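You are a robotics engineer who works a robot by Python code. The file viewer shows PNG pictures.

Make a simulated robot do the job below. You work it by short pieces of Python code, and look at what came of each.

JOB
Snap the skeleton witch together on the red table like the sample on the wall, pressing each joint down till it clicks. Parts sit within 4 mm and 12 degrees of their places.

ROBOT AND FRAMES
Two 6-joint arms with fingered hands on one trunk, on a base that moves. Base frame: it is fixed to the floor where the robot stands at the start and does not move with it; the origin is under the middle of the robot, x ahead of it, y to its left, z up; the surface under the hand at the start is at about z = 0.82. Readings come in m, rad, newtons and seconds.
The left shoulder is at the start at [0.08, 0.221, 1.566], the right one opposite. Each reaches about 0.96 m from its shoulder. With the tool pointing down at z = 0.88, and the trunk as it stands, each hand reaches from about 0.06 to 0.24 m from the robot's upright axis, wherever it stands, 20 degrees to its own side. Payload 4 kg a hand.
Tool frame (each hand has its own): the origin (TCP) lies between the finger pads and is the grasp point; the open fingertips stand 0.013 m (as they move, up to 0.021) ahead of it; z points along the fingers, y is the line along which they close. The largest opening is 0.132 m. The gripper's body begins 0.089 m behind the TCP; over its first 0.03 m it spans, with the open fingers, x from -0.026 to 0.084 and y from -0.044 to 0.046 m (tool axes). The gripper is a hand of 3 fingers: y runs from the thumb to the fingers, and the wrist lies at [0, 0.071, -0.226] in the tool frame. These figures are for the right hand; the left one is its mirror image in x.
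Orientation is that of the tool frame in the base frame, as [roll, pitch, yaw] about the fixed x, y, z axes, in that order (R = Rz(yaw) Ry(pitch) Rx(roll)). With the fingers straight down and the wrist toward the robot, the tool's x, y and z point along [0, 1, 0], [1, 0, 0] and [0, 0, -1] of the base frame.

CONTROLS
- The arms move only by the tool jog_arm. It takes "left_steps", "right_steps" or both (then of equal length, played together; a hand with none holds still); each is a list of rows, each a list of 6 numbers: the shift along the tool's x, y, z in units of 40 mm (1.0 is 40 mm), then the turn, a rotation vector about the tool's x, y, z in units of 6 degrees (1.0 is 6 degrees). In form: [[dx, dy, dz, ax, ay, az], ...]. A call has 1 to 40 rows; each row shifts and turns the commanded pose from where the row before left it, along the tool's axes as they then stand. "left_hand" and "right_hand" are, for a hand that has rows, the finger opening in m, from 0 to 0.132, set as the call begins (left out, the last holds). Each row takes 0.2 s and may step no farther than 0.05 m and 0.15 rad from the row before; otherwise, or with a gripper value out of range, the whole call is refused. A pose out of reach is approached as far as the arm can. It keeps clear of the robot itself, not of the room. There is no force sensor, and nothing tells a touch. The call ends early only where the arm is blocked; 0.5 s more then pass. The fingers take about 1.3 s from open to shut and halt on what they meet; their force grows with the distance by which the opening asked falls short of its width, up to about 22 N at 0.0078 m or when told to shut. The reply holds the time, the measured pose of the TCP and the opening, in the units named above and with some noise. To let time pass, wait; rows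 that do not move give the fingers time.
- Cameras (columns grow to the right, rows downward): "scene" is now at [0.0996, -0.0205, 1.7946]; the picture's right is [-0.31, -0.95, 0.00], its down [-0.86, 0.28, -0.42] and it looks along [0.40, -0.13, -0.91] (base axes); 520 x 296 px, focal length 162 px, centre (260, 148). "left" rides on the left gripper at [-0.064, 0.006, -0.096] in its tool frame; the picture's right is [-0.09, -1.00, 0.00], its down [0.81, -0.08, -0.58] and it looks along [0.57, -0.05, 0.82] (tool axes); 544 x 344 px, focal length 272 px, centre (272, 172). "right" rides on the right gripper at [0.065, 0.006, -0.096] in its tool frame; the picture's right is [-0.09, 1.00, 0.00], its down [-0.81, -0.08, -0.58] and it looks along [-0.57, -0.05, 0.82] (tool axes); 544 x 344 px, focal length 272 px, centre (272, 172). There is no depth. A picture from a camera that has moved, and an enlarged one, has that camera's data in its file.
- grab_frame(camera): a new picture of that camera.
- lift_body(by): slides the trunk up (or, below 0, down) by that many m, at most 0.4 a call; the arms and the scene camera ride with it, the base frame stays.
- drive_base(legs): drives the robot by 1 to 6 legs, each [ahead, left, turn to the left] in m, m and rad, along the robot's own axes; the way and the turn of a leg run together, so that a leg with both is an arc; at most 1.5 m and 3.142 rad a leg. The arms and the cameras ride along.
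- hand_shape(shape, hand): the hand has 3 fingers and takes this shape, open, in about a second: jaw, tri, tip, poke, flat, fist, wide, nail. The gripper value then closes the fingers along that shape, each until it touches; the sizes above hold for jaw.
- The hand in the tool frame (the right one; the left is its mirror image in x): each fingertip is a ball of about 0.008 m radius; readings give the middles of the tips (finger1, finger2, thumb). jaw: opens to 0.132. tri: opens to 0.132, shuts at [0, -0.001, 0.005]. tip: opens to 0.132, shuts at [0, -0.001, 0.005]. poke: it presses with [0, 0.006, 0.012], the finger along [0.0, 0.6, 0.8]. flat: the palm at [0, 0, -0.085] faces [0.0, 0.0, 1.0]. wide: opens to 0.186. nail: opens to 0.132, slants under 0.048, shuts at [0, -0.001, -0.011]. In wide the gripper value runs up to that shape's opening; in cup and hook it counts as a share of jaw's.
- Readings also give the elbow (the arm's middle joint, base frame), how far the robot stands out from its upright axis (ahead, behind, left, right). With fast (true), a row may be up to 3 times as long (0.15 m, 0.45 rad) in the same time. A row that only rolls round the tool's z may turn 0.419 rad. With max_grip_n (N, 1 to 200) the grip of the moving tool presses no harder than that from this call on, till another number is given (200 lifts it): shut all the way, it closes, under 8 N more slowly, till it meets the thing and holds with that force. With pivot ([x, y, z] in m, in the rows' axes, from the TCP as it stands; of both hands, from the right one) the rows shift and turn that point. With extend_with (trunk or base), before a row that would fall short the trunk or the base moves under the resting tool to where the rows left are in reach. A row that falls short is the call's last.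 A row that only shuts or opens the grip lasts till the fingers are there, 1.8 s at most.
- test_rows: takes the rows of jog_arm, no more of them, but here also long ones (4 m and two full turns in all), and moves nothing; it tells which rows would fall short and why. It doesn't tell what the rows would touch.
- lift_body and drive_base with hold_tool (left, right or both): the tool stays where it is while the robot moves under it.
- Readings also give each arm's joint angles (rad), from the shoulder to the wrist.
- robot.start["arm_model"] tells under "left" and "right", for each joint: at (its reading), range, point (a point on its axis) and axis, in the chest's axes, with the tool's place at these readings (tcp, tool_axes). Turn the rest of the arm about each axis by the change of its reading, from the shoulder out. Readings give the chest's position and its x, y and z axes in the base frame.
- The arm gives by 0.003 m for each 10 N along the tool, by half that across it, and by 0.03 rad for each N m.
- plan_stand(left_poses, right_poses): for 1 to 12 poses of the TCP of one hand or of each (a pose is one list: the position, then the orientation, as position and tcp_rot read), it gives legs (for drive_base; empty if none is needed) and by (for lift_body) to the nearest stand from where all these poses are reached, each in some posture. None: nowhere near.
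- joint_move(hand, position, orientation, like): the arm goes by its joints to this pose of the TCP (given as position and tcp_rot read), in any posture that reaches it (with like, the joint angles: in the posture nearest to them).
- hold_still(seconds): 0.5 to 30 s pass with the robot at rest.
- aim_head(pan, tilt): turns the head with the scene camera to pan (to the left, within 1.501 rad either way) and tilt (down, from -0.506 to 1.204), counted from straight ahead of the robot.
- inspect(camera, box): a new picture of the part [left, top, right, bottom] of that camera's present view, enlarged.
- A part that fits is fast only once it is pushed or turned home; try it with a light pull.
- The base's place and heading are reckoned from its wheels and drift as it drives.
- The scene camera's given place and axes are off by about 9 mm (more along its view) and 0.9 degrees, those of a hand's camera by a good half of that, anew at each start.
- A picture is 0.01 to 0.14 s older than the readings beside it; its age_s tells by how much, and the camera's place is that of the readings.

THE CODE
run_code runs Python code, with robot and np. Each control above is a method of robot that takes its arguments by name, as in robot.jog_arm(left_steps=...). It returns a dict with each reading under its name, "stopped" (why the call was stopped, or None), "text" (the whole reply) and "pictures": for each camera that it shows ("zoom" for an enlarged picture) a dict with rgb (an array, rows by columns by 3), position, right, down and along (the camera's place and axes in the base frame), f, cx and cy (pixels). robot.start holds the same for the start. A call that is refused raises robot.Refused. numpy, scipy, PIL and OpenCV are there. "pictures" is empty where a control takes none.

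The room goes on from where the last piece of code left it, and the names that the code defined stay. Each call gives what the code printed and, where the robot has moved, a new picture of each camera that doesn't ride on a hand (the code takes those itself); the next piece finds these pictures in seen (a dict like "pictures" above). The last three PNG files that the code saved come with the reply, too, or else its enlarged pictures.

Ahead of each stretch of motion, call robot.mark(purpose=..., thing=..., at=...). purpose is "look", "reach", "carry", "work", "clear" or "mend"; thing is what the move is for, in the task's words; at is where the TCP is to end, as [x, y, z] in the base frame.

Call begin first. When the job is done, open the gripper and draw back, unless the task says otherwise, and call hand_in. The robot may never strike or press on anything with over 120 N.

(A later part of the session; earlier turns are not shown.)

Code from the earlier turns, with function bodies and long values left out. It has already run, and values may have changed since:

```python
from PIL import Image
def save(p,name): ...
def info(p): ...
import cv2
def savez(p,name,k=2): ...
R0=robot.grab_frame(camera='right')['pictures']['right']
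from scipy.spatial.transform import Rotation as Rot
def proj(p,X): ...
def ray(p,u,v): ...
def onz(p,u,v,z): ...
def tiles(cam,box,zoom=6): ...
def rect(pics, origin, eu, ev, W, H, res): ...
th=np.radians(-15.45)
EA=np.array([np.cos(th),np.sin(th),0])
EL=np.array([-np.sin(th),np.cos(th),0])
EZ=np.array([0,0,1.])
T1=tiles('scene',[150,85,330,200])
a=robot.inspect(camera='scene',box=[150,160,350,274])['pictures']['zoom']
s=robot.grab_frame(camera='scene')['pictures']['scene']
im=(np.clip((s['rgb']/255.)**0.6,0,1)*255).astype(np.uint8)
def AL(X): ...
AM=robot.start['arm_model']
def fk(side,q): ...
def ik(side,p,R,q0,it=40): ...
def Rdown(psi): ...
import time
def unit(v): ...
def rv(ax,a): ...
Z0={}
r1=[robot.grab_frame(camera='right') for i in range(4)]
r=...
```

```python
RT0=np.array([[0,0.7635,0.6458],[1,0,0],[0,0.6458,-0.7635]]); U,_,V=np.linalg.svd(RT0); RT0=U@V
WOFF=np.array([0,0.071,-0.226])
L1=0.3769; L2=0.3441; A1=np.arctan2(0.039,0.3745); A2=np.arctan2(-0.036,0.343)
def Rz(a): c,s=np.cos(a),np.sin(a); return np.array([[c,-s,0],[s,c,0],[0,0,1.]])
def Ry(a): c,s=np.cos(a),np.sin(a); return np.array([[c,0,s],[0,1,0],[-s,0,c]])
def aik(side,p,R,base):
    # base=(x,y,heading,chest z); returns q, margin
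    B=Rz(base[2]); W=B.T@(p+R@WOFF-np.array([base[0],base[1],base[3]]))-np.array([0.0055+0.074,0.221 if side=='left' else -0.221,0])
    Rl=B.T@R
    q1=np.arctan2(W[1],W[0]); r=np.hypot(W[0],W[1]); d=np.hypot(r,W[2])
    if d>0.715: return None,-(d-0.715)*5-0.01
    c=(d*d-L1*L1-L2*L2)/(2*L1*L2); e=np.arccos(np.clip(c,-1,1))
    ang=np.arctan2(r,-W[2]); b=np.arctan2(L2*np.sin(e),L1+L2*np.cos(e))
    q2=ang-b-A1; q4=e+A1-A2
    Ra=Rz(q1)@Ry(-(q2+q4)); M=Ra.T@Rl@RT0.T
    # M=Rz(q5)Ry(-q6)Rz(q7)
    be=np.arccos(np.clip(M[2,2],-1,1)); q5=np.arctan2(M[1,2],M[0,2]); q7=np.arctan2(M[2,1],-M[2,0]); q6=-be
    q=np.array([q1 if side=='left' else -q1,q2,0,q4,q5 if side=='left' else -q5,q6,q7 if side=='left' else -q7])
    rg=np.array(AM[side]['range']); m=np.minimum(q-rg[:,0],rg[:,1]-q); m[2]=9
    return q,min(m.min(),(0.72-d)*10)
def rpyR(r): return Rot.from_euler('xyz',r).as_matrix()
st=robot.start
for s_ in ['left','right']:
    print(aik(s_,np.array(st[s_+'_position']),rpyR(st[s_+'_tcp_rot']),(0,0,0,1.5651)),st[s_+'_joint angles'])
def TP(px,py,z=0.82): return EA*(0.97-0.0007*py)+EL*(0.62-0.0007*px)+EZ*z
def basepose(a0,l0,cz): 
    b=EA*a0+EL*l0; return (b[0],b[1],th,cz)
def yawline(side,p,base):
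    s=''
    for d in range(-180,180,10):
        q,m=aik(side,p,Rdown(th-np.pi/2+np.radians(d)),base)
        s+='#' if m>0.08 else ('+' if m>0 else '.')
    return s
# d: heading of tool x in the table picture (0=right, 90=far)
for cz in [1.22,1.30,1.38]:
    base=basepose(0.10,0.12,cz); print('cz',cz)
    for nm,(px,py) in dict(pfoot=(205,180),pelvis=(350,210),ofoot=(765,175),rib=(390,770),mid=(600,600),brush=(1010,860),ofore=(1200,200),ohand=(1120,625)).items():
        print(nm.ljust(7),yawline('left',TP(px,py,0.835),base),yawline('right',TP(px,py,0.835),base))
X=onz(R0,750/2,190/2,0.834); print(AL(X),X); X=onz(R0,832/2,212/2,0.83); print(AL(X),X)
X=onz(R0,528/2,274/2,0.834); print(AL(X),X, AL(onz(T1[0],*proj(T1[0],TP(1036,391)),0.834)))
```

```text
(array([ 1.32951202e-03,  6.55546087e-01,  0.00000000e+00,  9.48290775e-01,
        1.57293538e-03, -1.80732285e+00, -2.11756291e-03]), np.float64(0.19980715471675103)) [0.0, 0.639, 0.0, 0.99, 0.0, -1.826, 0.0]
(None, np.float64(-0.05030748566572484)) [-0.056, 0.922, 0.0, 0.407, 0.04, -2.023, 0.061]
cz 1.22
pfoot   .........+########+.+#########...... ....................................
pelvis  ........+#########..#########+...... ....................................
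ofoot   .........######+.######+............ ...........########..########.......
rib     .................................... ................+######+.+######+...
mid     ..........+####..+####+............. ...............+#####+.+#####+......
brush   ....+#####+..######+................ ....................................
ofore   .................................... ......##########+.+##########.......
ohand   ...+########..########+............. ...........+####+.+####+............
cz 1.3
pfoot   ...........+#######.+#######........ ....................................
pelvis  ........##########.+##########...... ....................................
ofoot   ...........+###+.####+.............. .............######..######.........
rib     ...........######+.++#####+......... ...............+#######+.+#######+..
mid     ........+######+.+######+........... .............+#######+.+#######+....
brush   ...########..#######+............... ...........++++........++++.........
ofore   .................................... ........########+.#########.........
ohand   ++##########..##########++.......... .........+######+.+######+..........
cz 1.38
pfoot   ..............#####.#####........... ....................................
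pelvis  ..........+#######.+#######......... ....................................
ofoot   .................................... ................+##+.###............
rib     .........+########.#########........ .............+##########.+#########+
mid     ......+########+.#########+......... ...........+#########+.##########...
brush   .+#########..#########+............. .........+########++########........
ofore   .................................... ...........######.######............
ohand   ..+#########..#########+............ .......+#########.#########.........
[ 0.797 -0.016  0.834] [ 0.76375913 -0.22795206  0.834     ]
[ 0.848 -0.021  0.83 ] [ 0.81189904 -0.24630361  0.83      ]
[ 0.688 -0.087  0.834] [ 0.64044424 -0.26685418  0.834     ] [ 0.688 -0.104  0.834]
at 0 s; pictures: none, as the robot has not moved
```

```python
CAM0=np.array([0.0996,-0.0205,1.7946])
def TPh(px,py,h=0.012):
    X=TP(px,py); X=CAM0+(X-CAM0)*(CAM0[2]-0.82-h)/(CAM0[2]-0.82); return np.array([-(X@EL)-0.012,X@EA])   # table XY (right, far)
def W3(xy,z): return -EL*xy[0]+EA*xy[1]+EZ*z
def r2(a): a=np.radians(a); return np.array([[np.cos(a),-np.sin(a)],[np.sin(a),np.cos(a)]])
# name: hole px, rot, hole in figure, grasp offset(fig), axis dir(fig)
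def bone(h,p,d=27):
    v=np.array(p,float)-h; a=np.degrees(np.arctan2(v[1],v[0])); return h,unit(v)*d,a
PARTS={
'rib':((390,728),0,(0,0),(0,-30),90),
'pelvis':((326,233),136,(0,-92),(0,-20),90),
'bow':((489,237),82,(0,-5),(0,0),0),
'skull':((791,703),-5,(0,33),(0,3),90),
'hat':((875,419),125,(0,76),(0,18),88),
'oupper':((591,355),37,*bone((-55,0),(-103,-36))),
'ofore':((900,235),-48,*bone((-103,-36),(-138,8))),
'ohand':((1151,639),52,*bone((-138,8),(-151,55),16)),
'bat':((595,191),-60,(-151,55),(0,5),0),
'pupper':((443,448),168,*bone((55,0),(88,-50))),
'pfore':((1036,391),121,*bone((88,-50),(135,-78))),
'phand':((999,474),-23,*bone((135,-78),(183,-81),16)),
'broom':((1080,762),87,(183,-81),(0,-30),90),
'brush':((967,858),87,(183,-175),(0,-28),90),
'othigh':((880,840),-90,*bone((-26,-142),(-44,-221))),
'pthigh':((1015,598),-92,*bone((26,-142),(59,-215))),
'oshin':((190,378),96,*bone((-44,-221),(-36,-290))),
'pshin':((689,300),81,*bone((59,-215),(69,-284))),
'ofoot':((749,141),57,(-36,-290),(-10,-20),0),
'pfoot':((218,160),-105,(69,-284),(10,-20),0)}
def psi_of(d): return th-np.pi/2+np.radians(d)
def wall_ok(side,p,R,lim=0.895):
    sx=1 if side=='right' else -1
    pts=[(np.array([0,0.071,-0.226]),0.058),(np.array([sx*0.068,0.006,-0.098]),0.022),(np.array([0,0,-0.12]),0.045)]
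    return min(lim-((p+R@c)@EA+r) for c,r in pts)
def feas(side,xy,d,base):
    R=Rdown(psi_of(d)); m=9
    for z in (0.835,0.88):
        p=W3(xy,z); q,mm=aik(side,p,R,base); m=min(m,mm)
        if m<0: return m
    if wall_ok(side,p,R)<0: return -1
    return m
CZ=[1.22,1.26,1.30,1.34,1.38,1.42,1.46,1.50]
def pick_tab(a0,l0):
    out={}
    for n,(hp,rot,hf,go,ax) in PARTS.items():
        xy=TPh(*hp)+r2(rot)@np.array(go)/1000
        for s_ in('left','right'):
            for fl in(0,180):
                out[n,s_,fl]=np.array([feas(s_,xy,ax+rot+fl,basepose(a0,l0,cz))>0.06 for cz in CZ])
    return out
for a0,l0 in [(0.12,0.12)]:
    pt=pick_tab(a0,l0)
    for n in PARTS:
        print(n.ljust(7),*[s_[0]+str(fl).ljust(3)+' '+''.join('#' if b else '.' for b in pt[n,s_,fl]) for s_ in('left','right') for fl in(0,180)])
```

```text
rib     l0   .....### l180 ......## r0   ######## r180 ........
pelvis  l0   ........ l180 #######. r0   ........ r180 ........
bow     l0   .#####.. l180 ..####.. r0   ###..... r180 ........
skull   l0   ........ l180 .####### r0   .####### r180 ........
hat     l0   .....##. l180 ######## r0   ........ r180 ########
oupper  l0   ....#### l180 ...##### r0   ........ r180 ########
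ofore   l0   ........ l180 ........ r0   ........ r180 ........
ohand   l0   ........ l180 ######## r0   ........ r180 ..######
bat     l0   ........ l180 ........ r0   ........ r180 ........
pupper  l0   .......# l180 .####### r0   #####... r180 ..#.....
pfore   l0   ........ l180 #####... r0   ...##### r180 ....####
phand   l0   ######## l180 ........ r0   ######## r180 ........
broom   l0   ......#. l180 ######## r0   ........ r180 ....####
brush   l0   .......# l180 .####### r0   ........ r180 .....###
othigh  l0   ........ l180 .####### r0   ........ r180 ...#####
pthigh  l0   .....### l180 .####### r0   ........ r180 .#######
oshin   l0   ........ l180 ........ r0   ........ r180 ........
pshin   l0   ######## l180 ........ r0   ######## r180 ........
ofoot   l0   ##...... l180 ........ r0   ........ r180 ........
pfoot   l0   ........ l180 #####... r0   ........ r180 ........
at 0 s; pictures: none, as the robot has not moved
```

```python
def basepose(a0,l0,cz,dh=0): 
    b=EA*a0+EL*l0; return (b[0],b[1],th+np.radians(dh),cz)
def feas(side,xy,d,base):
    R=Rdown(psi_of(d)); p=W3(xy,0.835); q,m=aik(side,p,R,base)
    if m<0: return m
    if wall_ok(side,p,R)<0: return -1
    q,m2=aik(side,p+EZ*0.03,R,base)
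    return min(m,m2+0.03)
CZ=np.arange(1.20,1.53,0.02)
def pick_tab(a0,l0,dh=0):
    out={}
    for n,(hp,rot,hf,go,ax) in PARTS.items():
        xy=TPh(*hp)+r2(rot)@np.array(go)/1000
        for s_ in('left','right'):
            for fl in(0,180):
                out[n,s_,fl]=np.array([feas(s_,xy,ax+rot+fl,basepose(a0,l0,cz,dh))>0.04 for cz in CZ])
    return out
t0=time.time()
for a0 in [0.10,0.14]:
  for l0 in [0.0,0.05,0.10,0.15,0.20]:
    for dh in [0,12]:
        pt=pick_tab(a0,l0,dh)
        bad=[n for n in PARTS if not any(pt[n,s_,fl].any() for s_ in('left','right') for fl in(0,180))]
        cnt=[sum(any(pt[n,s_,fl][k] for s_ in('left','right') for fl in(0,180)) for n in PARTS) for k in range(len(CZ))]
        print(a0,l0,dh,bad,cnt)
print(time.time()-t0)
```

```text
0.1 0.0 0 ['bat'] [16, 16, 16, 18, 18, 17, 17, 17, 16, 16, 16, 16, 16, 14, 14, 14, 14]
0.1 0.0 12 ['bat', 'pfoot'] [15, 15, 15, 16, 16, 17, 16, 16, 15, 15, 14, 14, 14, 14, 14, 14, 13]
0.1 0.05 0 ['ofore', 'bat'] [15, 16, 17, 17, 17, 17, 16, 15, 15, 15, 16, 16, 15, 15, 14, 14, 14]
0.1 0.05 12 ['bat', 'ofoot', 'pfoot'] [15, 15, 15, 15, 15, 15, 16, 16, 15, 14, 13, 13, 13, 13, 13, 13, 14]
0.1 0.1 0 ['bat', 'oshin'] [15, 17, 18, 18, 16, 16, 16, 16, 15, 15, 15, 15, 14, 14, 13, 13, 13]
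0.1 0.1 12 ['ofoot'] [17, 17, 17, 16, 15, 15, 16, 16, 16, 15, 13, 13, 13, 13, 13, 13, 13]
0.1 0.15 0 ['bat', 'ofoot'] [17, 17, 17, 17, 17, 17, 16, 16, 16, 15, 15, 14, 14, 14, 13, 13, 13]
0.1 0.15 12 ['ofoot'] [17, 17, 16, 16, 16, 18, 18, 18, 17, 16, 15, 13, 12, 12, 12, 12, 12]
0.1 0.2 0 ['ofoot'] [18, 19, 19, 19, 19, 18, 18, 17, 16, 15, 15, 15, 14, 14, 13, 13, 13]
0.1 0.2 12 ['ofoot'] [17, 17, 16, 17, 18, 18, 18, 18, 17, 17, 15, 15, 14, 13, 13, 13, 13]
0.14 0.0 0 ['bat'] [14, 16, 17, 18, 17, 19, 19, 18, 18, 17, 17, 17, 16, 16, 16, 15, 14]
0.14 0.0 12 ['bat'] [15, 17, 17, 18, 17, 17, 17, 16, 17, 17, 16, 16, 15, 14, 14, 14, 14]
0.14 0.05 0 ['bat'] [15, 15, 16, 18, 17, 18, 19, 18, 18, 18, 17, 16, 16, 16, 16, 15, 15]
0.14 0.05 12 [] [17, 18, 18, 18, 18, 16, 15, 15, 16, 16, 16, 16, 14, 13, 14, 14, 14]
0.14 0.1 0 ['oshin'] [14, 16, 17, 17, 17, 18, 18, 18, 17, 16, 16, 16, 15, 15, 15, 14, 14]
0.14 0.1 12 [] [17, 18, 18, 18, 18, 18, 18, 16, 17, 16, 16, 16, 15, 14, 13, 13, 13]
0.14 0.15 0 [] [16, 18, 19, 19, 19, 20, 17, 17, 17, 17, 16, 16, 15, 15, 14, 14, 14]
0.14 0.15 12 ['ofoot'] [18, 18, 18, 18, 18, 17, 18, 19, 18, 18, 18, 16, 16, 15, 12, 12, 12]
0.14 0.2 0 [] [19, 18, 18, 18, 19, 19, 19, 19, 19, 18, 18, 16, 16, 15, 14, 14, 13]
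0.14 0.2 12 ['ofoot'] [17, 17, 17, 17, 18, 18, 19, 19, 18, 18, 18, 18, 18, 16, 16, 14, 14]
4.194127321243286
at 0 s; pictures: none, as the robot has not moved
```

```python
CZ=np.arange(1.22,1.50,0.04)
res=[]
t0=time.time()
for a0,l0 in [(0.14,0.14),(0.14,0.17),(0.14,0.20)]:
    pt=pick_tab(a0,l0)
    cands=[(0,x,y) for x in np.arange(-0.33,-0.1,0.04) for y in (0.645,0.68)]+[(90,x,y) for x in np.arange(-0.37,-0.1,0.04) for y in (0.51,0.55)]+[(-90,x,y) for x in np.arange(-0.2,0.0,0.04) for y in (0.53,0.57)]+[(180,x,y) for x in np.arange(-0.32,-0.1,0.04) for y in (0.47,0.51)]
    for fr,x,y in cands:
        ok=np.zeros((len(PARTS),len(CZ)),bool); anyok=[]
        for i,(n,(hp,rot,hf,go,ax)) in enumerate(PARTS.items()):
            xy=np.array([x,y])+r2(fr)@(np.array(go)+hf)/1000; an=False
            for s_ in('left','right'):
                for fl in(0,180):
                    if not pt[n,s_,fl].any(): continue
                    pl=np.array([feas(s_,xy,ax+fr+fl,basepose(a0,l0,cz))>0.04 for cz in CZ])
                    ok[i]|=pl&pt[n,s_,fl]; an|=pl.any()
            anyok.append(an)
        res.append((sum(anyok),ok.any(1).sum(),ok.sum(0).max(),a0,l0,fr,round(x,2),y,[n for n,o in zip(PARTS,ok.any(1)) if not o],ok.sum(0)))
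res.sort(key=lambda r:(-r[0],-r[1],-r[2]))
for r in res[:30]: print(r)
print(time.time()-t0)
```

```text
(np.int64(19), np.int64(19), np.int64(17), 0.14, 0.2, 90, np.float64(-0.33), 0.51, ['ofoot'], array([ 9, 11, 13, 16, 17, 15, 14, 14]))
(np.int64(19), np.int64(19), np.int64(17), 0.14, 0.2, 90, np.float64(-0.17), 0.51, ['ofoot'], array([ 8, 11, 13, 15, 17, 15, 13, 13]))
(np.int64(19), np.int64(19), np.int64(16), 0.14, 0.2, 90, np.float64(-0.37), 0.51, ['ofoot'], array([10, 12, 13, 15, 16, 14, 14, 14]))
(np.int64(19), np.int64(19), np.int64(16), 0.14, 0.2, 90, np.float64(-0.37), 0.55, ['ofoot'], array([10, 11, 12, 15, 16, 14, 14, 14]))
(np.int64(19), np.int64(19), np.int64(16), 0.14, 0.2, 90, np.float64(-0.33), 0.55, ['ofoot'], array([ 9, 10, 13, 16, 16, 14, 13, 14]))
(np.int64(19), np.int64(19), np.int64(16), 0.14, 0.2, 90, np.float64(-0.29), 0.51, ['ofoot'], array([ 9, 10, 12, 16, 16, 14, 13, 14]))
(np.int64(19), np.int64(19), np.int64(16), 0.14, 0.2, 90, np.float64(-0.21), 0.51, ['ofoot'], array([10, 10, 13, 16, 16, 14, 14, 13]))
(np.int64(19), np.int64(19), np.int64(16), 0.14, 0.2, 90, np.float64(-0.21), 0.55, ['ofoot'], array([10, 11, 14, 15, 16, 14, 13, 13]))
(np.int64(19), np.int64(19), np.int64(15), 0.14, 0.14, 90, np.float64(-0.37), 0.51, ['ofoot'], array([10, 12, 13, 14, 15, 14, 14, 14]))
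(np.int64(19), np.int64(19), np.int64(15), 0.14, 0.14, 90, np.float64(-0.37), 0.55, ['ofoot'], array([10, 12, 12, 13, 15, 14, 14, 13]))
(np.int64(19), np.int64(19), np.int64(15), 0.14, 0.17, 90, np.float64(-0.17), 0.51, ['ofoot'], array([ 9, 10, 13, 14, 15, 14, 14, 12]))
(np.int64(19), np.int64(19), np.int64(15), 0.14, 0.2, 90, np.float64(-0.29), 0.55, ['ofoot'], array([10, 10, 12, 15, 15, 14, 13, 14]))
(np.int64(19), np.int64(19), np.int64(15), 0.14, 0.2, 90, np.float64(-0.25), 0.51, ['ofoot'], array([10, 10, 12, 15, 15, 14, 13, 14]))
(np.int64(19), np.int64(19), np.int64(15), 0.14, 0.2, 90, np.float64(-0.25), 0.55, ['ofoot'], array([10, 10, 13, 15, 15, 14, 13, 14]))
(np.int64(19), np.int64(18), np.int64(16), 0.14, 0.14, 0, np.float64(-0.13), 0.645, ['oshin', 'pfoot'], array([10, 11, 14, 16, 16, 15, 15, 14]))
(np.int64(19), np.int64(18), np.int64(16), 0.14, 0.14, 0, np.float64(-0.13), 0.68, ['oshin', 'pfoot'], array([10, 12, 14, 16, 16, 15, 15, 13]))
(np.int64(19), np.int64(18), np.int64(16), 0.14, 0.17, 0, np.float64(-0.13), 0.68, ['oshin', 'pfoot'], array([11, 13, 13, 16, 16, 15, 15, 12]))
(np.int64(19), np.int64(18), np.int64(16), 0.14, 0.2, 0, np.float64(-0.25), 0.645, ['ofoot', 'pfoot'], array([ 8, 11, 14, 15, 16, 15, 14, 13]))
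(np.int64(19), np.int64(18), np.int64(16), 0.14, 0.2, 0, np.float64(-0.21), 0.645, ['ofoot', 'pfoot'], array([11, 11, 13, 15, 16, 15, 14, 13]))
(np.int64(19), np.int64(18), np.int64(16), 0.14, 0.2, 0, np.float64(-0.21), 0.68, ['ofoot', 'pfoot'], array([11, 12, 13, 15, 16, 15, 14, 13]))
(np.int64(19), np.int64(18), np.int64(16), 0.14, 0.2, 0, np.float64(-0.17), 0.645, ['ofoot', 'pfoot'], array([11, 11, 13, 15, 16, 15, 14, 13]))
(np.int64(19), np.int64(18), np.int64(16), 0.14, 0.2, 0, np.float64(-0.17), 0.68, ['ofoot', 'pfoot'], array([11, 12, 13, 15, 16, 15, 14, 13]))
(np.int64(19), np.int64(18), np.int64(16), 0.14, 0.2, 0, np.float64(-0.13), 0.645, ['ofoot', 'pfoot'], array([10, 12, 13, 15, 16, 15, 14, 12]))
(np.int64(19), np.int64(18), np.int64(16), 0.14, 0.2, 0, np.float64(-0.13), 0.68, ['ofoot', 'pfoot'], array([10, 12, 14, 15, 16, 15, 13, 12]))
(np.int64(19), np.int64(18), np.int64(15), 0.14, 0.14, 90, np.float64(-0.13), 0.51, ['oshin', 'ofoot'], array([ 6, 10, 13, 12, 15, 14, 14, 13]))
(np.int64(19), np.int64(18), np.int64(15), 0.14, 0.17, 90, np.float64(-0.29), 0.55, ['othigh', 'ofoot'], array([ 9, 11, 13, 15, 15, 14, 14, 12]))
(np.int64(19), np.int64(18), np.int64(15), 0.14, 0.17, 90, np.float64(-0.13), 0.51, ['ofore', 'ofoot'], array([ 7, 10, 13, 14, 15, 15, 13, 12]))
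(np.int64(19), np.int64(18), np.int64(14), 0.14, 0.17, 90, np.float64(-0.17), 0.55, ['ofore', 'ofoot'], array([10, 11, 14, 14, 14, 14, 13, 12]))
(np.int64(19), np.int64(18), np.int64(14), 0.14, 0.2, 90, np.float64(-0.13), 0.55, ['ofore', 'ofoot'], array([10, 13, 14, 13, 13, 12, 12, 10]))
(np.int64(19), np.int64(17), np.int64(16), 0.14, 0.14, 0, np.float64(-0.17), 0.645, ['oshin', 'ofoot', 'pfoot'], array([ 8, 11, 14, 16, 16, 15, 15, 14]))
11.212412595748901
at 0 s; pictures: none, as the robot has not moved
```

```python
CZ=np.arange(1.20,1.59,0.03); print(CZ)
def table(a0,l0,FO,fr=0,dh=0,alts={'ofoot':[0,22,90],'pfoot':[0,-22,90],'bat':[0,25,-25,90],'hat':[75,103],'brush':[75,105]}):
    for n,(hp,rot,hf,go,ax0) in PARTS.items():
        xy=TPh(*hp)+r2(rot)@np.array(go)/1000; xy2=FO+r2(fr)@(np.array(go)+hf)/1000
        for ax in alts.get(n,[ax0]):
            s=''
            for s_ in('left','right'):
                for fl in(0,180):
                    a=np.array([feas(s_,xy,ax+rot+fl,basepose(a0,l0,cz,dh))>0.04 for cz in CZ]); b=np.array([feas(s_,xy2,ax+fr+fl,basepose(a0,l0,cz,dh))>0.04 for cz in CZ])
                    xdir=r2(ax+fl)[:,0]*(1 if s_=='right' else -1); cam=(xdir@np.array(go)<-3)
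                    if a.any() and b.any(): s+=' '+s_[0]+str(fl).ljust(3)+('C' if cam else ' ')+''.join('#' if x and y else 'p' if x else 'q' if y else '.' for x,y in zip(a,b))
            print(n.ljust(7),str(round(ax)).ljust(4),s)
for l0 in (0.13,0.17):
    print('l0',l0); table(0.14,l0,np.array([-0.149,0.64]))
```

```text
[1.2  1.23 1.26 1.29 1.32 1.35 1.38 1.41 1.44 1.47 1.5  1.53 1.56 1.59]
l0 0.13
rib     90    l0   .......pp##### l180C.qqqqqq####### r0  C##############
pelvis  90    l180Cp##########qqq
bow     0     l0   qq########qqqq l180 ..pppppppp.q.. r0   ######qqqqqqqq
skull   90    l0   ........qqq#pp l180 ############## r0   q############p r180 ........qqqppp
hat     75    l0  C....qqqq##.... l180 pp#########pp.
hat     103   l0  C....ppp##pp... l180 qq##########.. r0   qqqqqqqqqqqp.. r180Cpppp#####ppppp
oupper  -143  l0  C....pppppp###q l180 qqqq#########q
ofore   129   r180C....###qqqq...
ohand   105   l180 p###########qq r0   qqqqqqqqqqq..p r180C..ppp###pppppp
bat     0     r0   ###qqqqqqq....
bat     25    l0   ###########qqq r0   ######qqqqq...
bat     -25  
bat     90    l0  Cppppp#####qqq.
pupper  -57   l0  Cqqqqqqqqq####q r0   ppp######qqqqq r180C....pp.qqqqqqq
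pfore   -31   r0   .qqq#########q r180C....ppppppp##q
phand   -4    l0  C############qq r0   ############## r180C............p#
broom   90    l0   .......pppq... l180C############qq r180 .....ppp######
brush   75    l0   ..........p##. l180C############## r0  C...qqqqqqqqqq# r180 ......ppppp###
brush   105   l0   ......pppppp#p l180Cqqqq########## r0  C.......qqqqqq# r180 ......p#######
othigh  -103  l0  C...qqqqqqqq### l180 .ppppppppp#### r0   ............## r180Cqqqq##########
pthigh  -66   l0  Cqqqqqq######qq l180 .ppppppppppppq r0   .........qqqq# r180C.ppp##########
oshin   -83   r0   ppp.........qq
pshin   -82   l0  Cp###########qq r0   ppppppppppp##q
ofoot   0     l0   pppppqqqqqqqqq
ofoot   22    l0   pp...qqqqqqqqq
ofoot   90    r180 pppppppp.....q
pfoot   0     l180 pppppppp..qqqq
pfoot   -22   l180 ppppppppp...qq
pfoot   90    l0   pppppppppp...q
l0 0.17
rib     90    l0   ........p####p l180Cqqqqq######### r0  Cp############# r180 .........qq#qq
pelvis  90    l180Cp##########qqq r180 ppppp......qqq
bow     0     l0   qq#######qqqqq r0   #######qqqqqqq
skull   90    l0   ........qqqppp l180 #############p r0   qq############ r180 ........qqq#pp
hat     75    l0  C....qqq##q.... l180 ###########p.. r180C.....ppp#ppppp
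hat     103   l0  C...pppp#pp.... l180 qq########qq.. r0   .qqqqqqqqqqpp. r180Cpppp######pppp
oupper  -143  l0  C...ppppppp###q l180 .qqqq########q
ofore   129   r180C...p###qqqqq..
ohand   105   l180 p#########qqqq r0   qqqqqqqqqqqq.p
bat     0     r0   #####qqqqqqq..
bat     25    l0   ##########qqqq r0   #######qqqqq..
bat     -25   r0   q#qqqqqqqqq...
bat     90    l0  Cpppppp###qqqq. r0   qqqqqqq##qq...
pupper  -57   l0  Cqqqqqqqqq####q r0   ppp#######qqqq r180C....ppppqqqqqq
pfore   -31   r0   qqqqq########q r180C...ppppppppp#q
phand   -4    l0  C###########qqq r0   p############# r180C............p#
broom   90    l0   .....ppp.q.... l180C###########qqq r0  C......qqqqqqq# r180 ....ppp#######
brush   75    l0   .........p##.. l180C############## r0  C....qqqqqqqqq# r180 ......pppp####
brush   105   l180C.qq##########q r0  C........qqqqq# r180 .....q########
othigh  -103  l0  C..qqqqqqqqq### l180 .ppppppppp#### r0   ............## r180Cqqqqq#########
pthigh  -66   l0  Cqqqqq#####qqqq l180 .ppppppppppp.q r0   ........qqqqq# r180C.pppp#########
oshin   -83   r0   pppppp......qq
pshin   -82   l0  C############qq r0   ppppppppppp##q
ofoot   0     l0   pppqqqqqqqqqqq
ofoot   22   
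ofoot   90    r180 ppppppppp....q
pfoot   0     l180 pppppppp.qqqqq
pfoot   -22   l180 pppppppppp..qq
pfoot   90    l0   pppppppppp...q
at 0 s; pictures: none, as the robot has not moved
```

```python
LAST=dict(robot.start); CMD={}
for s_ in('left','right'): CMD[s_]=(np.array(LAST[s_+'_position']),rpyR(LAST[s_+'_tcp_rot']))
def upd(r):
    for k,v in r.items():
        if k not in('pictures',): LAST[k]=v
    return r
def meas(s_): return np.array(LAST[s_+'_position']),rpyR(LAST[s_+'_tcp_rot'])
def curbase():
    b=LAST['robot x, y, heading']; return (b[0],b[1],b[2],LAST['chest position'][2])
def to_rows(s_,poses):
    p0,R0_=CMD[s_]; rows=[]
    for p,R in poses:
        rows.append([float(x) for x in np.r_[R0_.T@(p-p0)/0.04,Rot.from_matrix(R0_.T@R).as_rotvec()/np.radians(6)]]); p0,R0_=p,R
    return rows
def yaw_tilt(R):
    z=R[:,2]; ax=np.cross([0,0,-1.],z); s=np.linalg.norm(ax)
    tv=ax/s*np.arctan2(s,-z[2]) if s>1e-9 else np.zeros(3)
    R_=Rot.from_rotvec(-tv).as_matrix()@R
    return np.arctan2(R_[1,0],R_[0,0]),tv
def wrap(a): return (a+np.pi)%(2*np.pi)-np.pi
def radial(s_,p,base):
    sh=np.array([base[0],base[1]])+Rz(base[2])[:2,:2]@np.array([0.08,0.221 if s_=='left' else -0.221]); d=p[:2]-sh; return np.arctan2(d[1],d[0])
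def dense(s_,start,goal,base,up=0.0,down=0.0,arc=0.0,via=None,N=80):
    # smooth path: rises 'up' first, comes 'down' last; yaw passes by the thumb-near side, leaning outward if the wrist needs it
    (p0,R0_),(p1,R1_)=start,goal
    y0,t0=yaw_tilt(R0_); y1,t1=yaw_tilt(R1_)
    r0=radial(s_,p0,base); r1=radial(s_,p1,base)
    f0=wrap(y0-np.pi/2-r0); f1=wrap(y1-np.pi/2-r1); dy=f1-f0+wrap(r1-r0)
    s=np.linspace(0,1,N)
    C=[p0]+([p0+EZ*up]*2 if up else [])+([] if via is None else [np.array(v) for v in via])+([p1+EZ*down]*2 if down else [])+[p1]
    from math import comb
    n=len(C)-1; P=sum(comb(n,i)*((1-s)**(n-i)*s**i)[:,None]*C[i] for i in range(n+1))+EZ*arc*np.sin(np.pi*s)[:,None]
    a_,b_=(0.12 if up else 0),(0.88 if down else 1)
    u=np.clip((s-a_)/(b_-a_),0,1)
    if up or down: u=0.5*u+0.5*(u*u*(3-2*u))
    def Rk(k,tl):
        rr=radial(s_,P[k],base); ax=np.array([np.sin(rr),-np.cos(rr),0])
        return Rot.from_rotvec(ax*tl).as_matrix()@Rot.from_rotvec(t0*(1-u[k])+t1*u[k]).as_matrix()@Rdown(y0+dy*u[k])
    m0=aik(s_,p0,R0_,base)[1]; m1=aik(s_,p1,R1_,base)[1]
    need=np.zeros(N)
    for k in range(1,N-1):
        want=min(0.07,m0+s[k]*0.5-0.01,m1+(1-s[k])*0.5-0.01)
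        best=(-9,0)
        for tl in np.radians(np.arange(0,62,2)):
            m=aik(s_,P[k],Rk(k,tl),base)[1]
            if m>best[0]: best=(m,tl)
            if m>=want: break
        need[k]=best[1]
    tl=need.copy()
    if need.max()>0:
        for it in range(60):
            tl[1:-1]=np.maximum(need[1:-1],0.25*tl[:-2]+0.5*tl[1:-1]+0.25*tl[2:])
    return [(P[k],Rk(k,tl[k])) for k in range(N)],np.degrees(tl.max())
def cost(D,v=0.044,w=0.135):
    c=[0]
    for (pa,Ra),(pb,Rb) in zip(D[:-1],D[1:]):
        c.append(c[-1]+max(np.linalg.norm(pb-pa)/v,np.linalg.norm(Rot.from_matrix(Ra.T@Rb).as_rotvec())/w,1e-9))
    return np.array(c)
def profile(n):
    w=np.ones(n)
    for i,f in enumerate([0.4,0.75]):
        if n>2*i+1: w[i]=min(w[i],f); w[-1-i]=min(w[-1-i],f)
    return w
def nrows(D,**k):
    T=cost(D,**k)[-1]; n=1
    while profile(n).sum()<T: n+=1
    return n
def sample(D,n,**k):
    c=cost(D,**k); w=profile(n); tt=np.cumsum(w)/w.sum()*c[-1]; out=[]
    for t in tt:
        i=min(max(np.searchsorted(c,t),1),len(D)-1); f=np.clip((t-c[i-1])/(c[i]-c[i-1]),0,1)
        (pa,Ra),(pb,Rb)=D[i-1],D[i]
        out.append((pa+(pb-pa)*f,Ra@Rot.from_rotvec(Rot.from_matrix(Ra.T@Rb).as_rotvec()*f).as_matrix()))
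    out[-1]=D[-1]; return out
def report(s_,poses,base):
    qs=[aik(s_,p,R,base) for p,R in poses]; m=[x[1] for x in qs]
    Q=np.array([x[0] for x in qs if x[0] is not None])
    print(s_,'rows',len(poses),'min margin %.2f'%min(m),'max dq %.2f'%(np.abs(np.diff(Q,axis=0)).max() if len(Q)>1 else 0),'zmin %.3f'%min(p[2] for p,R in poses),'wall %.3f'%min(wall_ok(s_,p,R) for p,R in poses),'qend',np.round(Q[-1],2) if len(Q) else None)
base=curbase()
gl=(np.array([0.31,0.20,1.10]),Rdown(np.pi)); gr=(np.array([0.42,-0.24,1.12]),Rdown(0.0))
Dl,tl=dense('left',CMD['left'],gl,base); Dr,tr=dense('right',CMD['right'],gr,base); print(tl,tr)
n=max(nrows(Dl),nrows(Dr)); Pl,Pr=sample(Dl,n),sample(Dr,n)
report('left',Pl,base); report('right',Pr,base)
print(robot.test_rows(left_steps=to_rows('left',Pl),right_steps=to_rows('right',Pr))['text'])
```

```text
20.0 34.0
left rows 18 min margin -0.07 max dq 0.19 zmin 1.037 wall 0.251 qend [ 0.22 -0.32  0.    2.38  0.8  -2.07  1.75]
right rows 18 min margin -0.14 max dq 0.29 zmin 1.023 wall 0.098 qend [ 0.25  0.02  0.    2.12  0.85 -2.15  1.8 ]
left hand would fall short: row 16, 18 (row 16: joint 5 at its end (1 is at the shoulder); short by 0.01 m and 0.052 rad; no clear posture reaches the last pose from here; it does with the base 0.071 m ahead and 0.071 to the left; it does with the tool turned by [0.262, 0.0, 0.0] rad about the base axes; with extend_with the robot looks for a place from which the rows are in reach)
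right hand would fall short: row 2, 3, 4, 5, 6, 7, 8, 9, 10, 11, 12, 17 (row 2: joint 5 at its end (1 is at the shoulder); short by 0.004 m and 0.087 rad; no clear posture reaches the last pose from here; it does with the base -0.071 m ahead and -0.071 to the left; it does with the tool turned by [0.0, -0.262, 0.0] rad about the base axes; with extend_with the robot looks for a place from which the rows are in reach)
left fingertips at the last pose, as now bent (base frame): [[0.321, 0.273, 1.096], [0.297, 0.273, 1.096], [0.309, 0.124, 1.097]]
right fingertips at the last pose, as now bent (base frame): [[0.429, -0.314, 1.116], [0.405, -0.314, 1.116], [0.417, -0.165, 1.117]]
at 0 s; pictures: scene
```

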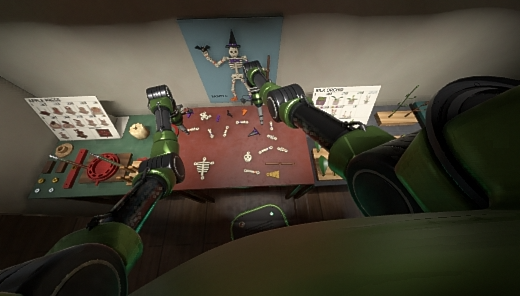

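```python
def lean(s_,p,R,base,want=0.09):
    rr=radial(s_,p,base); ax=np.array([np.sin(rr),-np.cos(rr),0]); best=(-9,R,0)
    for tl in np.arange(0,50,1.):
        Rt=Rot.from_rotvec(ax*np.radians(tl)).as_matrix()@R; m=aik(s_,p,Rt,base)[1]
        if m>best[0]: best=(m,Rt,tl)
        if m>=want: break
    return best[1],best[2]
import inspect as _i
_aik=aik
def aik(side,p,R,base):
    B=Rz(base[2]); W=B.T@(p+R@WOFF-np.array([base[0],base[1],base[3]]))-np.array([0.0055+0.074,0.221 if side=='left' else -0.221,0])
    Rl=B.T@R
    q1=np.arctan2(W[1],W[0]); r=np.hypot(W[0],W[1]); d=np.hypot(r,W[2])
    if d>0.7209: return None,-(d-0.72)*10-0.01
    c=(d*d-L1*L1-L2*L2)/(2*L1*L2); e=np.arccos(np.clip(c,-1,1))
    ang=np.arctan2(r,-W[2]); b=np.arctan2(L2*np.sin(e),L1+L2*np.cos(e))
    q2=ang-b-A1; q4=e+A1-A2
    Ra=Rz(q1)@Ry(-(q2+q4)); M=Ra.T@Rl@RT0.T
    be=np.arccos(np.clip(M[2,2],-1,1)); q5=np.arctan2(M[1,2],M[0,2]); q7=np.arctan2(M[2,1],-M[2,0]); q6=-be
    q=np.array([q1 if side=='left' else -q1,q2,0,q4,q5 if side=='left' else -q5,q6,q7 if side=='left' else -q7])
    rg=np.array(AM[side]['range']); m=np.minimum(q-rg[:,0],rg[:,1]-q); m[2]=9
    return q,min(m.min(),(0.72-d)*10)
def dense(s_,start,goal,base,up=0.0,down=0.0,arc=0.0,via=None,N=60):
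    (p0,R0_),(p1,R1_)=start,goal
    y0,t0=yaw_tilt(R0_); y1,t1=yaw_tilt(R1_)
    r0=radial(s_,p0,base); r1=radial(s_,p1,base)
    f0=wrap(y0-np.pi/2-r0); f1=wrap(y1-np.pi/2-r1); dy=f1-f0+wrap(r1-r0)
    s=np.linspace(0,1,N)
    C=[p0]+([p0+EZ*up]*2 if up else [])+([] if via is None else [np.array(v) for v in via])+([p1+EZ*down]*2 if down else [])+[p1]
    from math import comb
    n=len(C)-1; P=sum(comb(n,i)*((1-s)**(n-i)*s**i)[:,None]*C[i] for i in range(n+1))+EZ*arc*np.sin(np.pi*s)[:,None]
    a_,b_=(0.12 if up else 0),(0.88 if down else 1)
    u=np.clip((s-a_)/(b_-a_),0,1)
    if up or down: u=0.5*u+0.5*(u*u*(3-2*u))
    def Rk(k,tl):
        rr=radial(s_,P[k],base); ax=np.array([np.sin(rr),-np.cos(rr),0])
        return Rot.from_rotvec(ax*tl).as_matrix()@Rot.from_rotvec(t0*(1-u[k])+t1*u[k]).as_matrix()@Rdown(y0+dy*u[k])
    m0=max(0.01,aik(s_,p0,R0_,base)[1]); m1=max(0.01,aik(s_,p1,R1_,base)[1])
    need=np.zeros(N)
    for k in range(1,N-1):
        want=min(0.07,m0+s[k]*0.5-0.005,m1+(1-s[k])*0.5-0.005)
        best=(-9,0)
        for tl in np.radians(np.arange(0,62,1.5)):
            m=aik(s_,P[k],Rk(k,tl),base)[1]
            if m>best[0]: best=(m,tl)
            if m>=want: break
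        need[k]=best[1]
    tl=need.copy()
    if need.max()>0:
        for it in range(30):
            tl[1:-1]=np.maximum(need[1:-1],0.25*tl[:-2]+0.5*tl[1:-1]+0.25*tl[2:])
    return [(P[k],Rk(k,tl[k])) for k in range(N)],np.degrees(tl.max())
pl=np.array([0.315,0.19,1.07]); pr=np.array([0.40,-0.22,1.09])
Rl_,t1=lean('left',pl,Rdown(np.pi),base); Rr_,t2=lean('right',pr,Rdown(-0.3),base); print(t1,t2)
Dl,tl=dense('left',CMD['left'],(pl,Rl_),base); Dr,tr=dense('right',CMD['right'],(pr,Rr_),base); print(tl,tr)
n=max(nrows(Dl),nrows(Dr)); Pl,Pr=sample(Dl,n),sample(Dr,n)
report('left',Pl,base); report('right',Pr,base)
print(robot.test_rows(left_steps=to_rows('left',Pl),right_steps=to_rows('right',Pr))['text'])
```

```text
5.0 0.0
13.5 31.5
left rows 20 min margin 0.07 max dq 0.15 zmin 1.036 wall 0.248 qend [ 0.2  -0.4   0.    2.34  0.77 -1.91  1.62]
right rows 20 min margin -0.07 max dq 0.29 zmin 1.022 wall 0.098 qend [ 0.21 -0.13  0.    2.19  0.74 -1.88  1.96]
right hand would fall short: row 2, 3, 4, 5, 6, 7, 8, 9, 10, 11, 12, 13, 14, 15, 17, 18, 19 (row 2: joint 5 at its end (1 is at the shoulder); short by 0.002 m and 0.087 rad; another posture of the arm reaches the last pose; with extend_with the robot looks for a place from which the rows are in reach)
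left fingertips at the last pose, as now bent (base frame): [[0.327, 0.263, 1.066], [0.303, 0.263, 1.064], [0.315, 0.114, 1.067]]
right fingertips at the last pose, as now bent (base frame): [[0.386, -0.294, 1.086], [0.363, -0.287, 1.086], [0.419, -0.148, 1.087]]
at 0 s; pictures: scene
```

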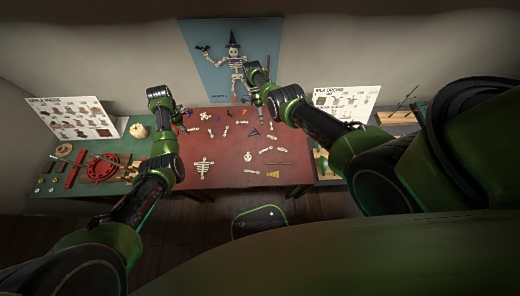

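```python
def afk(side,q,base):
    sg=1 if side=='left' else -1
    q1,q2,q4,q5,q6,q7=sg*q[0],q[1],q[3],sg*q[4],q[5],sg*q[6]
    u=q2+A1; f=q2+q4+A2
    e=Rz(q1)@np.array([L1*np.sin(u),0,-L1*np.cos(u)]); w=e+Rz(q1)@np.array([L2*np.sin(f),0,-L2*np.cos(f)])
    R=Rz(q1)@Ry(-(q2+q4))@Rz(q5)@Ry(-q6)@Rz(q7)@RT0
    B=Rz(base[2]); o=np.array([base[0],base[1],base[3]])+B@np.array([0.0795,0.221*sg,0])
    return o+B@w-B@R@WOFF,B@R,o+B@e,o+B@w
def dense_j(s_,start,goal,base,arc=0.0,N=60,q0=None):
    if q0 is None: q0=aik(s_,*start,base)[0]
    q1=aik(s_,*goal,base)[0]; out=[]
    pa,Ra=afk(s_,q0,base)[:2]; dp=start[0]-pa; dr=Rot.from_matrix(start[1]@Ra.T).as_rotvec()
    for s in np.linspace(0,1,N):
        p,R=afk(s_,q0+(q1-q0)*s,base)[:2]
        out.append((p+dp*(1-s)+EZ*arc*np.sin(np.pi*s),Rot.from_rotvec(dr*(1-s)).as_matrix()@R))
    return out
Dr=dense_j('right',CMD['right'],(pr,Rr_),base,q0=np.array(LAST['right_joint angles']))
n=max(nrows(Dl),nrows(Dr)); Pl,Pr=sample(Dl,n),sample(Dr,n)
report('left',Pl,base); report('right',Pr,base)
print(np.round([p for p,R in Pr],3), [round(np.degrees(np.linalg.norm(yaw_tilt(R)[1]))) for p,R in Pr])
print(robot.test_rows(left_steps=to_rows('left',Pl),right_steps=to_rows('right',Pr))['text'])
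```

```text
left rows 17 min margin 0.07 max dq 0.18 zmin 1.036 wall 0.250 qend [ 0.2  -0.4   0.    2.34  0.77 -1.91  1.62]
right rows 17 min margin -0.04 max dq 0.17 zmin 0.996 wall 0.088 qend [ 0.21 -0.13  0.    2.19  0.74 -1.88  1.96]
[[ 0.658 -0.188  1.018]
 [ 0.66  -0.196  1.012]
 [ 0.659 -0.206  1.006]
 [ 0.656 -0.215  1.001]
 [ 0.649 -0.224  0.998]
 [ 0.64  -0.232  0.996]
 [ 0.627 -0.24   0.996]
 [ 0.612 -0.246  0.998]
 [ 0.594 -0.25   1.001]
 [ 0.573 -0.253  1.007]
 [ 0.55  -0.254  1.014]
 [ 0.525 -0.252  1.023]
 [ 0.498 -0.249  1.035]
 [ 0.468 -0.242  1.049]
 [ 0.437 -0.233  1.067]
 [ 0.413 -0.225  1.081]
 [ 0.4   -0.22   1.09 ]] [1, 3, 6, 9, 11, 12, 13, 14, 14, 13, 13, 11, 9, 7, 4, 1, 0]
every row is in reach
left fingertips at the last pose, as now bent (base frame): [[0.327, 0.263, 1.066], [0.303, 0.263, 1.064], [0.315, 0.114, 1.067]]
right fingertips at the last pose, as now bent (base frame): [[0.386, -0.295, 1.086], [0.363, -0.287, 1.086], [0.419, -0.149, 1.087]]
at 0 s; pictures: scene
```

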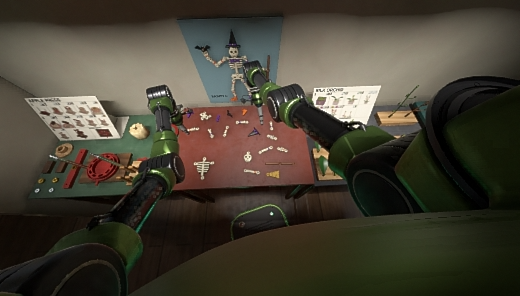

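```python
VIEWS=[]
def stitch(cam,k=3):
    full=robot.grab_frame(camera=cam)['pictures'][cam]
    H,W=full['rgb'].shape[:2]; ts=tiles(cam,[0,0,W,H],k)
    jj,ii=np.mgrid[0:H*k,0:W*k].astype(np.float32)
    x=((ii+0.5)/k-full['cx'])/full['f']; y=((jj+0.5)/k-full['cy'])/full['f']
    acc=np.zeros((H*k,W*k,3),np.float32); wt=np.zeros((H*k,W*k),np.float32)
    for p in ts:
        u=(x*p['f']+p['cx']).astype(np.float32); v=(y*p['f']+p['cy']).astype(np.float32); h,w=p['rgb'].shape[:2]
        m=np.clip(np.minimum(np.minimum(u,w-u),np.minimum(v,h-v)),0,30)
        acc+=cv2.remap(p['rgb'],u-0.5,v-0.5,cv2.INTER_LINEAR,borderMode=cv2.BORDER_REPLICATE)*m[...,None]; wt+=m
    out=dict(full); out.update(rgb=(acc/np.maximum(wt,1e-6)[...,None]).astype(np.uint8),f=full['f']*k,cx=full['cx']*k,cy=full['cy']*k,cam=cam)
    if cam!='scene': out['tool']=meas(cam)
    VIEWS.append(out); return out
t0=time.time(); vl0=stitch('left'); vr0=stitch('right'); print(time.time()-t0)
def jog(L=None,Rr=None,lh=None,rh=None,quiet=False,**kw):
    a={}
    if L is not None and Rr is not None:
        n=max(len(L),len(Rr)); L=list(L)+[L[-1]]*(n-len(L)); Rr=list(Rr)+[Rr[-1]]*(n-len(Rr))
    if L is not None: a['left_steps']=to_rows('left',L)
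    if Rr is not None: a['right_steps']=to_rows('right',Rr)
    if lh is not None: a['left_hand']=float(lh)
    if rh is not None: a['right_hand']=float(rh)
    r=upd(robot.jog_arm(**a,**kw))
    for s_,P in(('left',L),('right',Rr)):
        if P is not None:
            CMD[s_]=P[-1]; p,R=meas(s_)
            if not quiet: print(s_,'t',r['time_s'],'pos',p,'err mm',np.round((p-CMD[s_][0])*1000,1),'rot deg',np.round(np.degrees(Rot.from_matrix(R@CMD[s_][1].T).as_rotvec()),2),'open',r[s_+'_opening'],'cz',r['chest position'][2])
    if r['stopped']: print('STOPPED',r['stopped'])
    return r
robot.mark(purpose='reach',thing='ribcage',at=[float(x) for x in W3((-0.35,0.44),0.835)])
r=jog(Pl,Pr,lh=0.11,rh=0.05); print(r['text']); print(r['pictures'].keys())
```

```text
18.807723999023438
left t 4.0 pos [0.3145 0.188  1.071 ] err mm [-0.5 -2.   1. ] rot deg [-0.1  -0.08  0.06] open 0.1094 cz 1.5654
right t 4.0 pos [ 0.3964 -0.22    1.0905] err mm [-3.6  0.   0.5] rot deg [-0.26 -0.16  0.23] open 0.0496 cz 1.5654
time_s: 4.0
left_position: [0.3145, 0.188, 1.071]
left_tcp_rot: [-3.129, 0.088, -3.14]
left_opening: 0.1094
left_shape: jaw
left_fingertips: [[-0.0125, 0.0625, 0.0052], [0.0121, 0.063, 0.0052], [-0.0004, -0.0636, 0.0038]]
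left_joint angles: [0.187, -0.41, 0.0, 2.353, 0.761, -1.899, 1.627]
left_elbow: [-0.0349, 0.2, 1.2031]
right_position: [0.3964, -0.22, 1.0905]
right_tcp_rot: [3.138, -0.004, -0.296]
right_opening: 0.0496
right_shape: jaw
right_fingertips: [[0.0117, 0.0325, 0.0058], [-0.0125, 0.0326, 0.0052], [0.0006, -0.0341, 0.004]]
right_joint angles: [0.22, -0.148, 0.0, 2.206, 0.737, -1.89, 1.948]
right_elbow: [0.0654, -0.215, 1.1879]
left joints allow a turn about the tool's z of: [0.175, -1.222]
right joints allow a turn about the tool's z of: [1.047, -0.175]
trunk travel left (down, up): [-0.818, 0.022]
robot x, y, heading: [-0.0011, -0.0014, -0.002]
stands out: [0.483, 0.29, 0.319, 0.345]
chest position: [0.0007, 0.0, 1.5654]
chest axes: [[1.0, 0.0, -0.0008], [0.0, 1.0, 0.0001], [0.0008, -0.0001, 1.0]]
head pan, tilt: [-0.318, 1.134]
dict_keys([])
at 4 s; pictures: scene, 075_zoom.png, 076_zoom.png, 077_zoom.png
```

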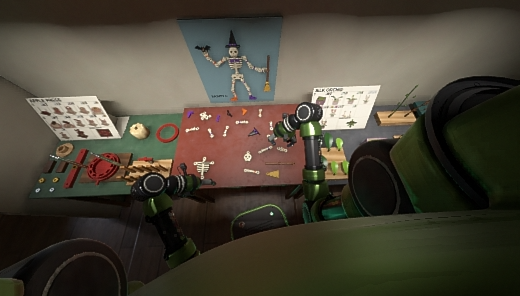

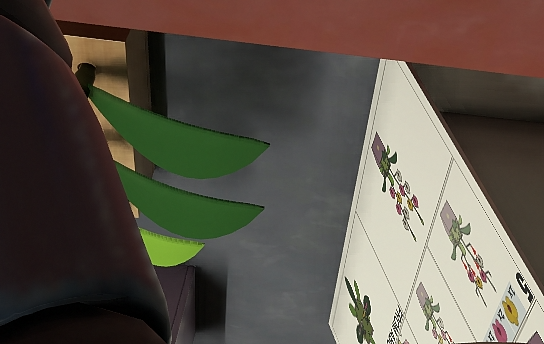

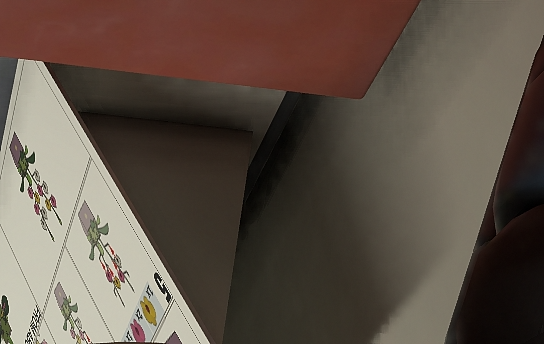

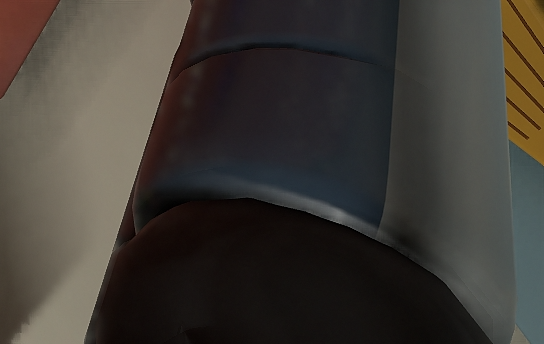

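```python
S1=tiles('scene',[178,15,290,110])
w=rect(S1,EA*0.905+EL*0.33+EZ*1.39,-EL,-EZ,1200,1350,0.0004)
Image.fromarray((np.clip((w/255.)**0.75,0,1)*255).astype(np.uint8)).save('wall.png')
T2=tiles('scene',[160,95,325,195])
top=rect(T2,EA*0.97+EL*0.62+EZ*0.82,-EL,-EA,1500,1050,0.0007)
Image.fromarray(top).save('top.png')
print(info(T2[0]))
```

```text
{'position': array([ 0.0942, -0.0208,  1.7949]), 'right': array([-3.117e-01, -9.502e-01,  2.000e-04]), 'down': array([-0.8619,  0.2826, -0.4211]), 'along': array([ 0.4001, -0.1314, -0.907 ]), 'f': np.float64(965.8), 'cx': np.float64(597.7), 'cy': np.float64(318.3), 'age_s': np.float64(0.034), 'rgb': (296, 520, 3)}
at 4 s; pictures: wall.png, top.png
```

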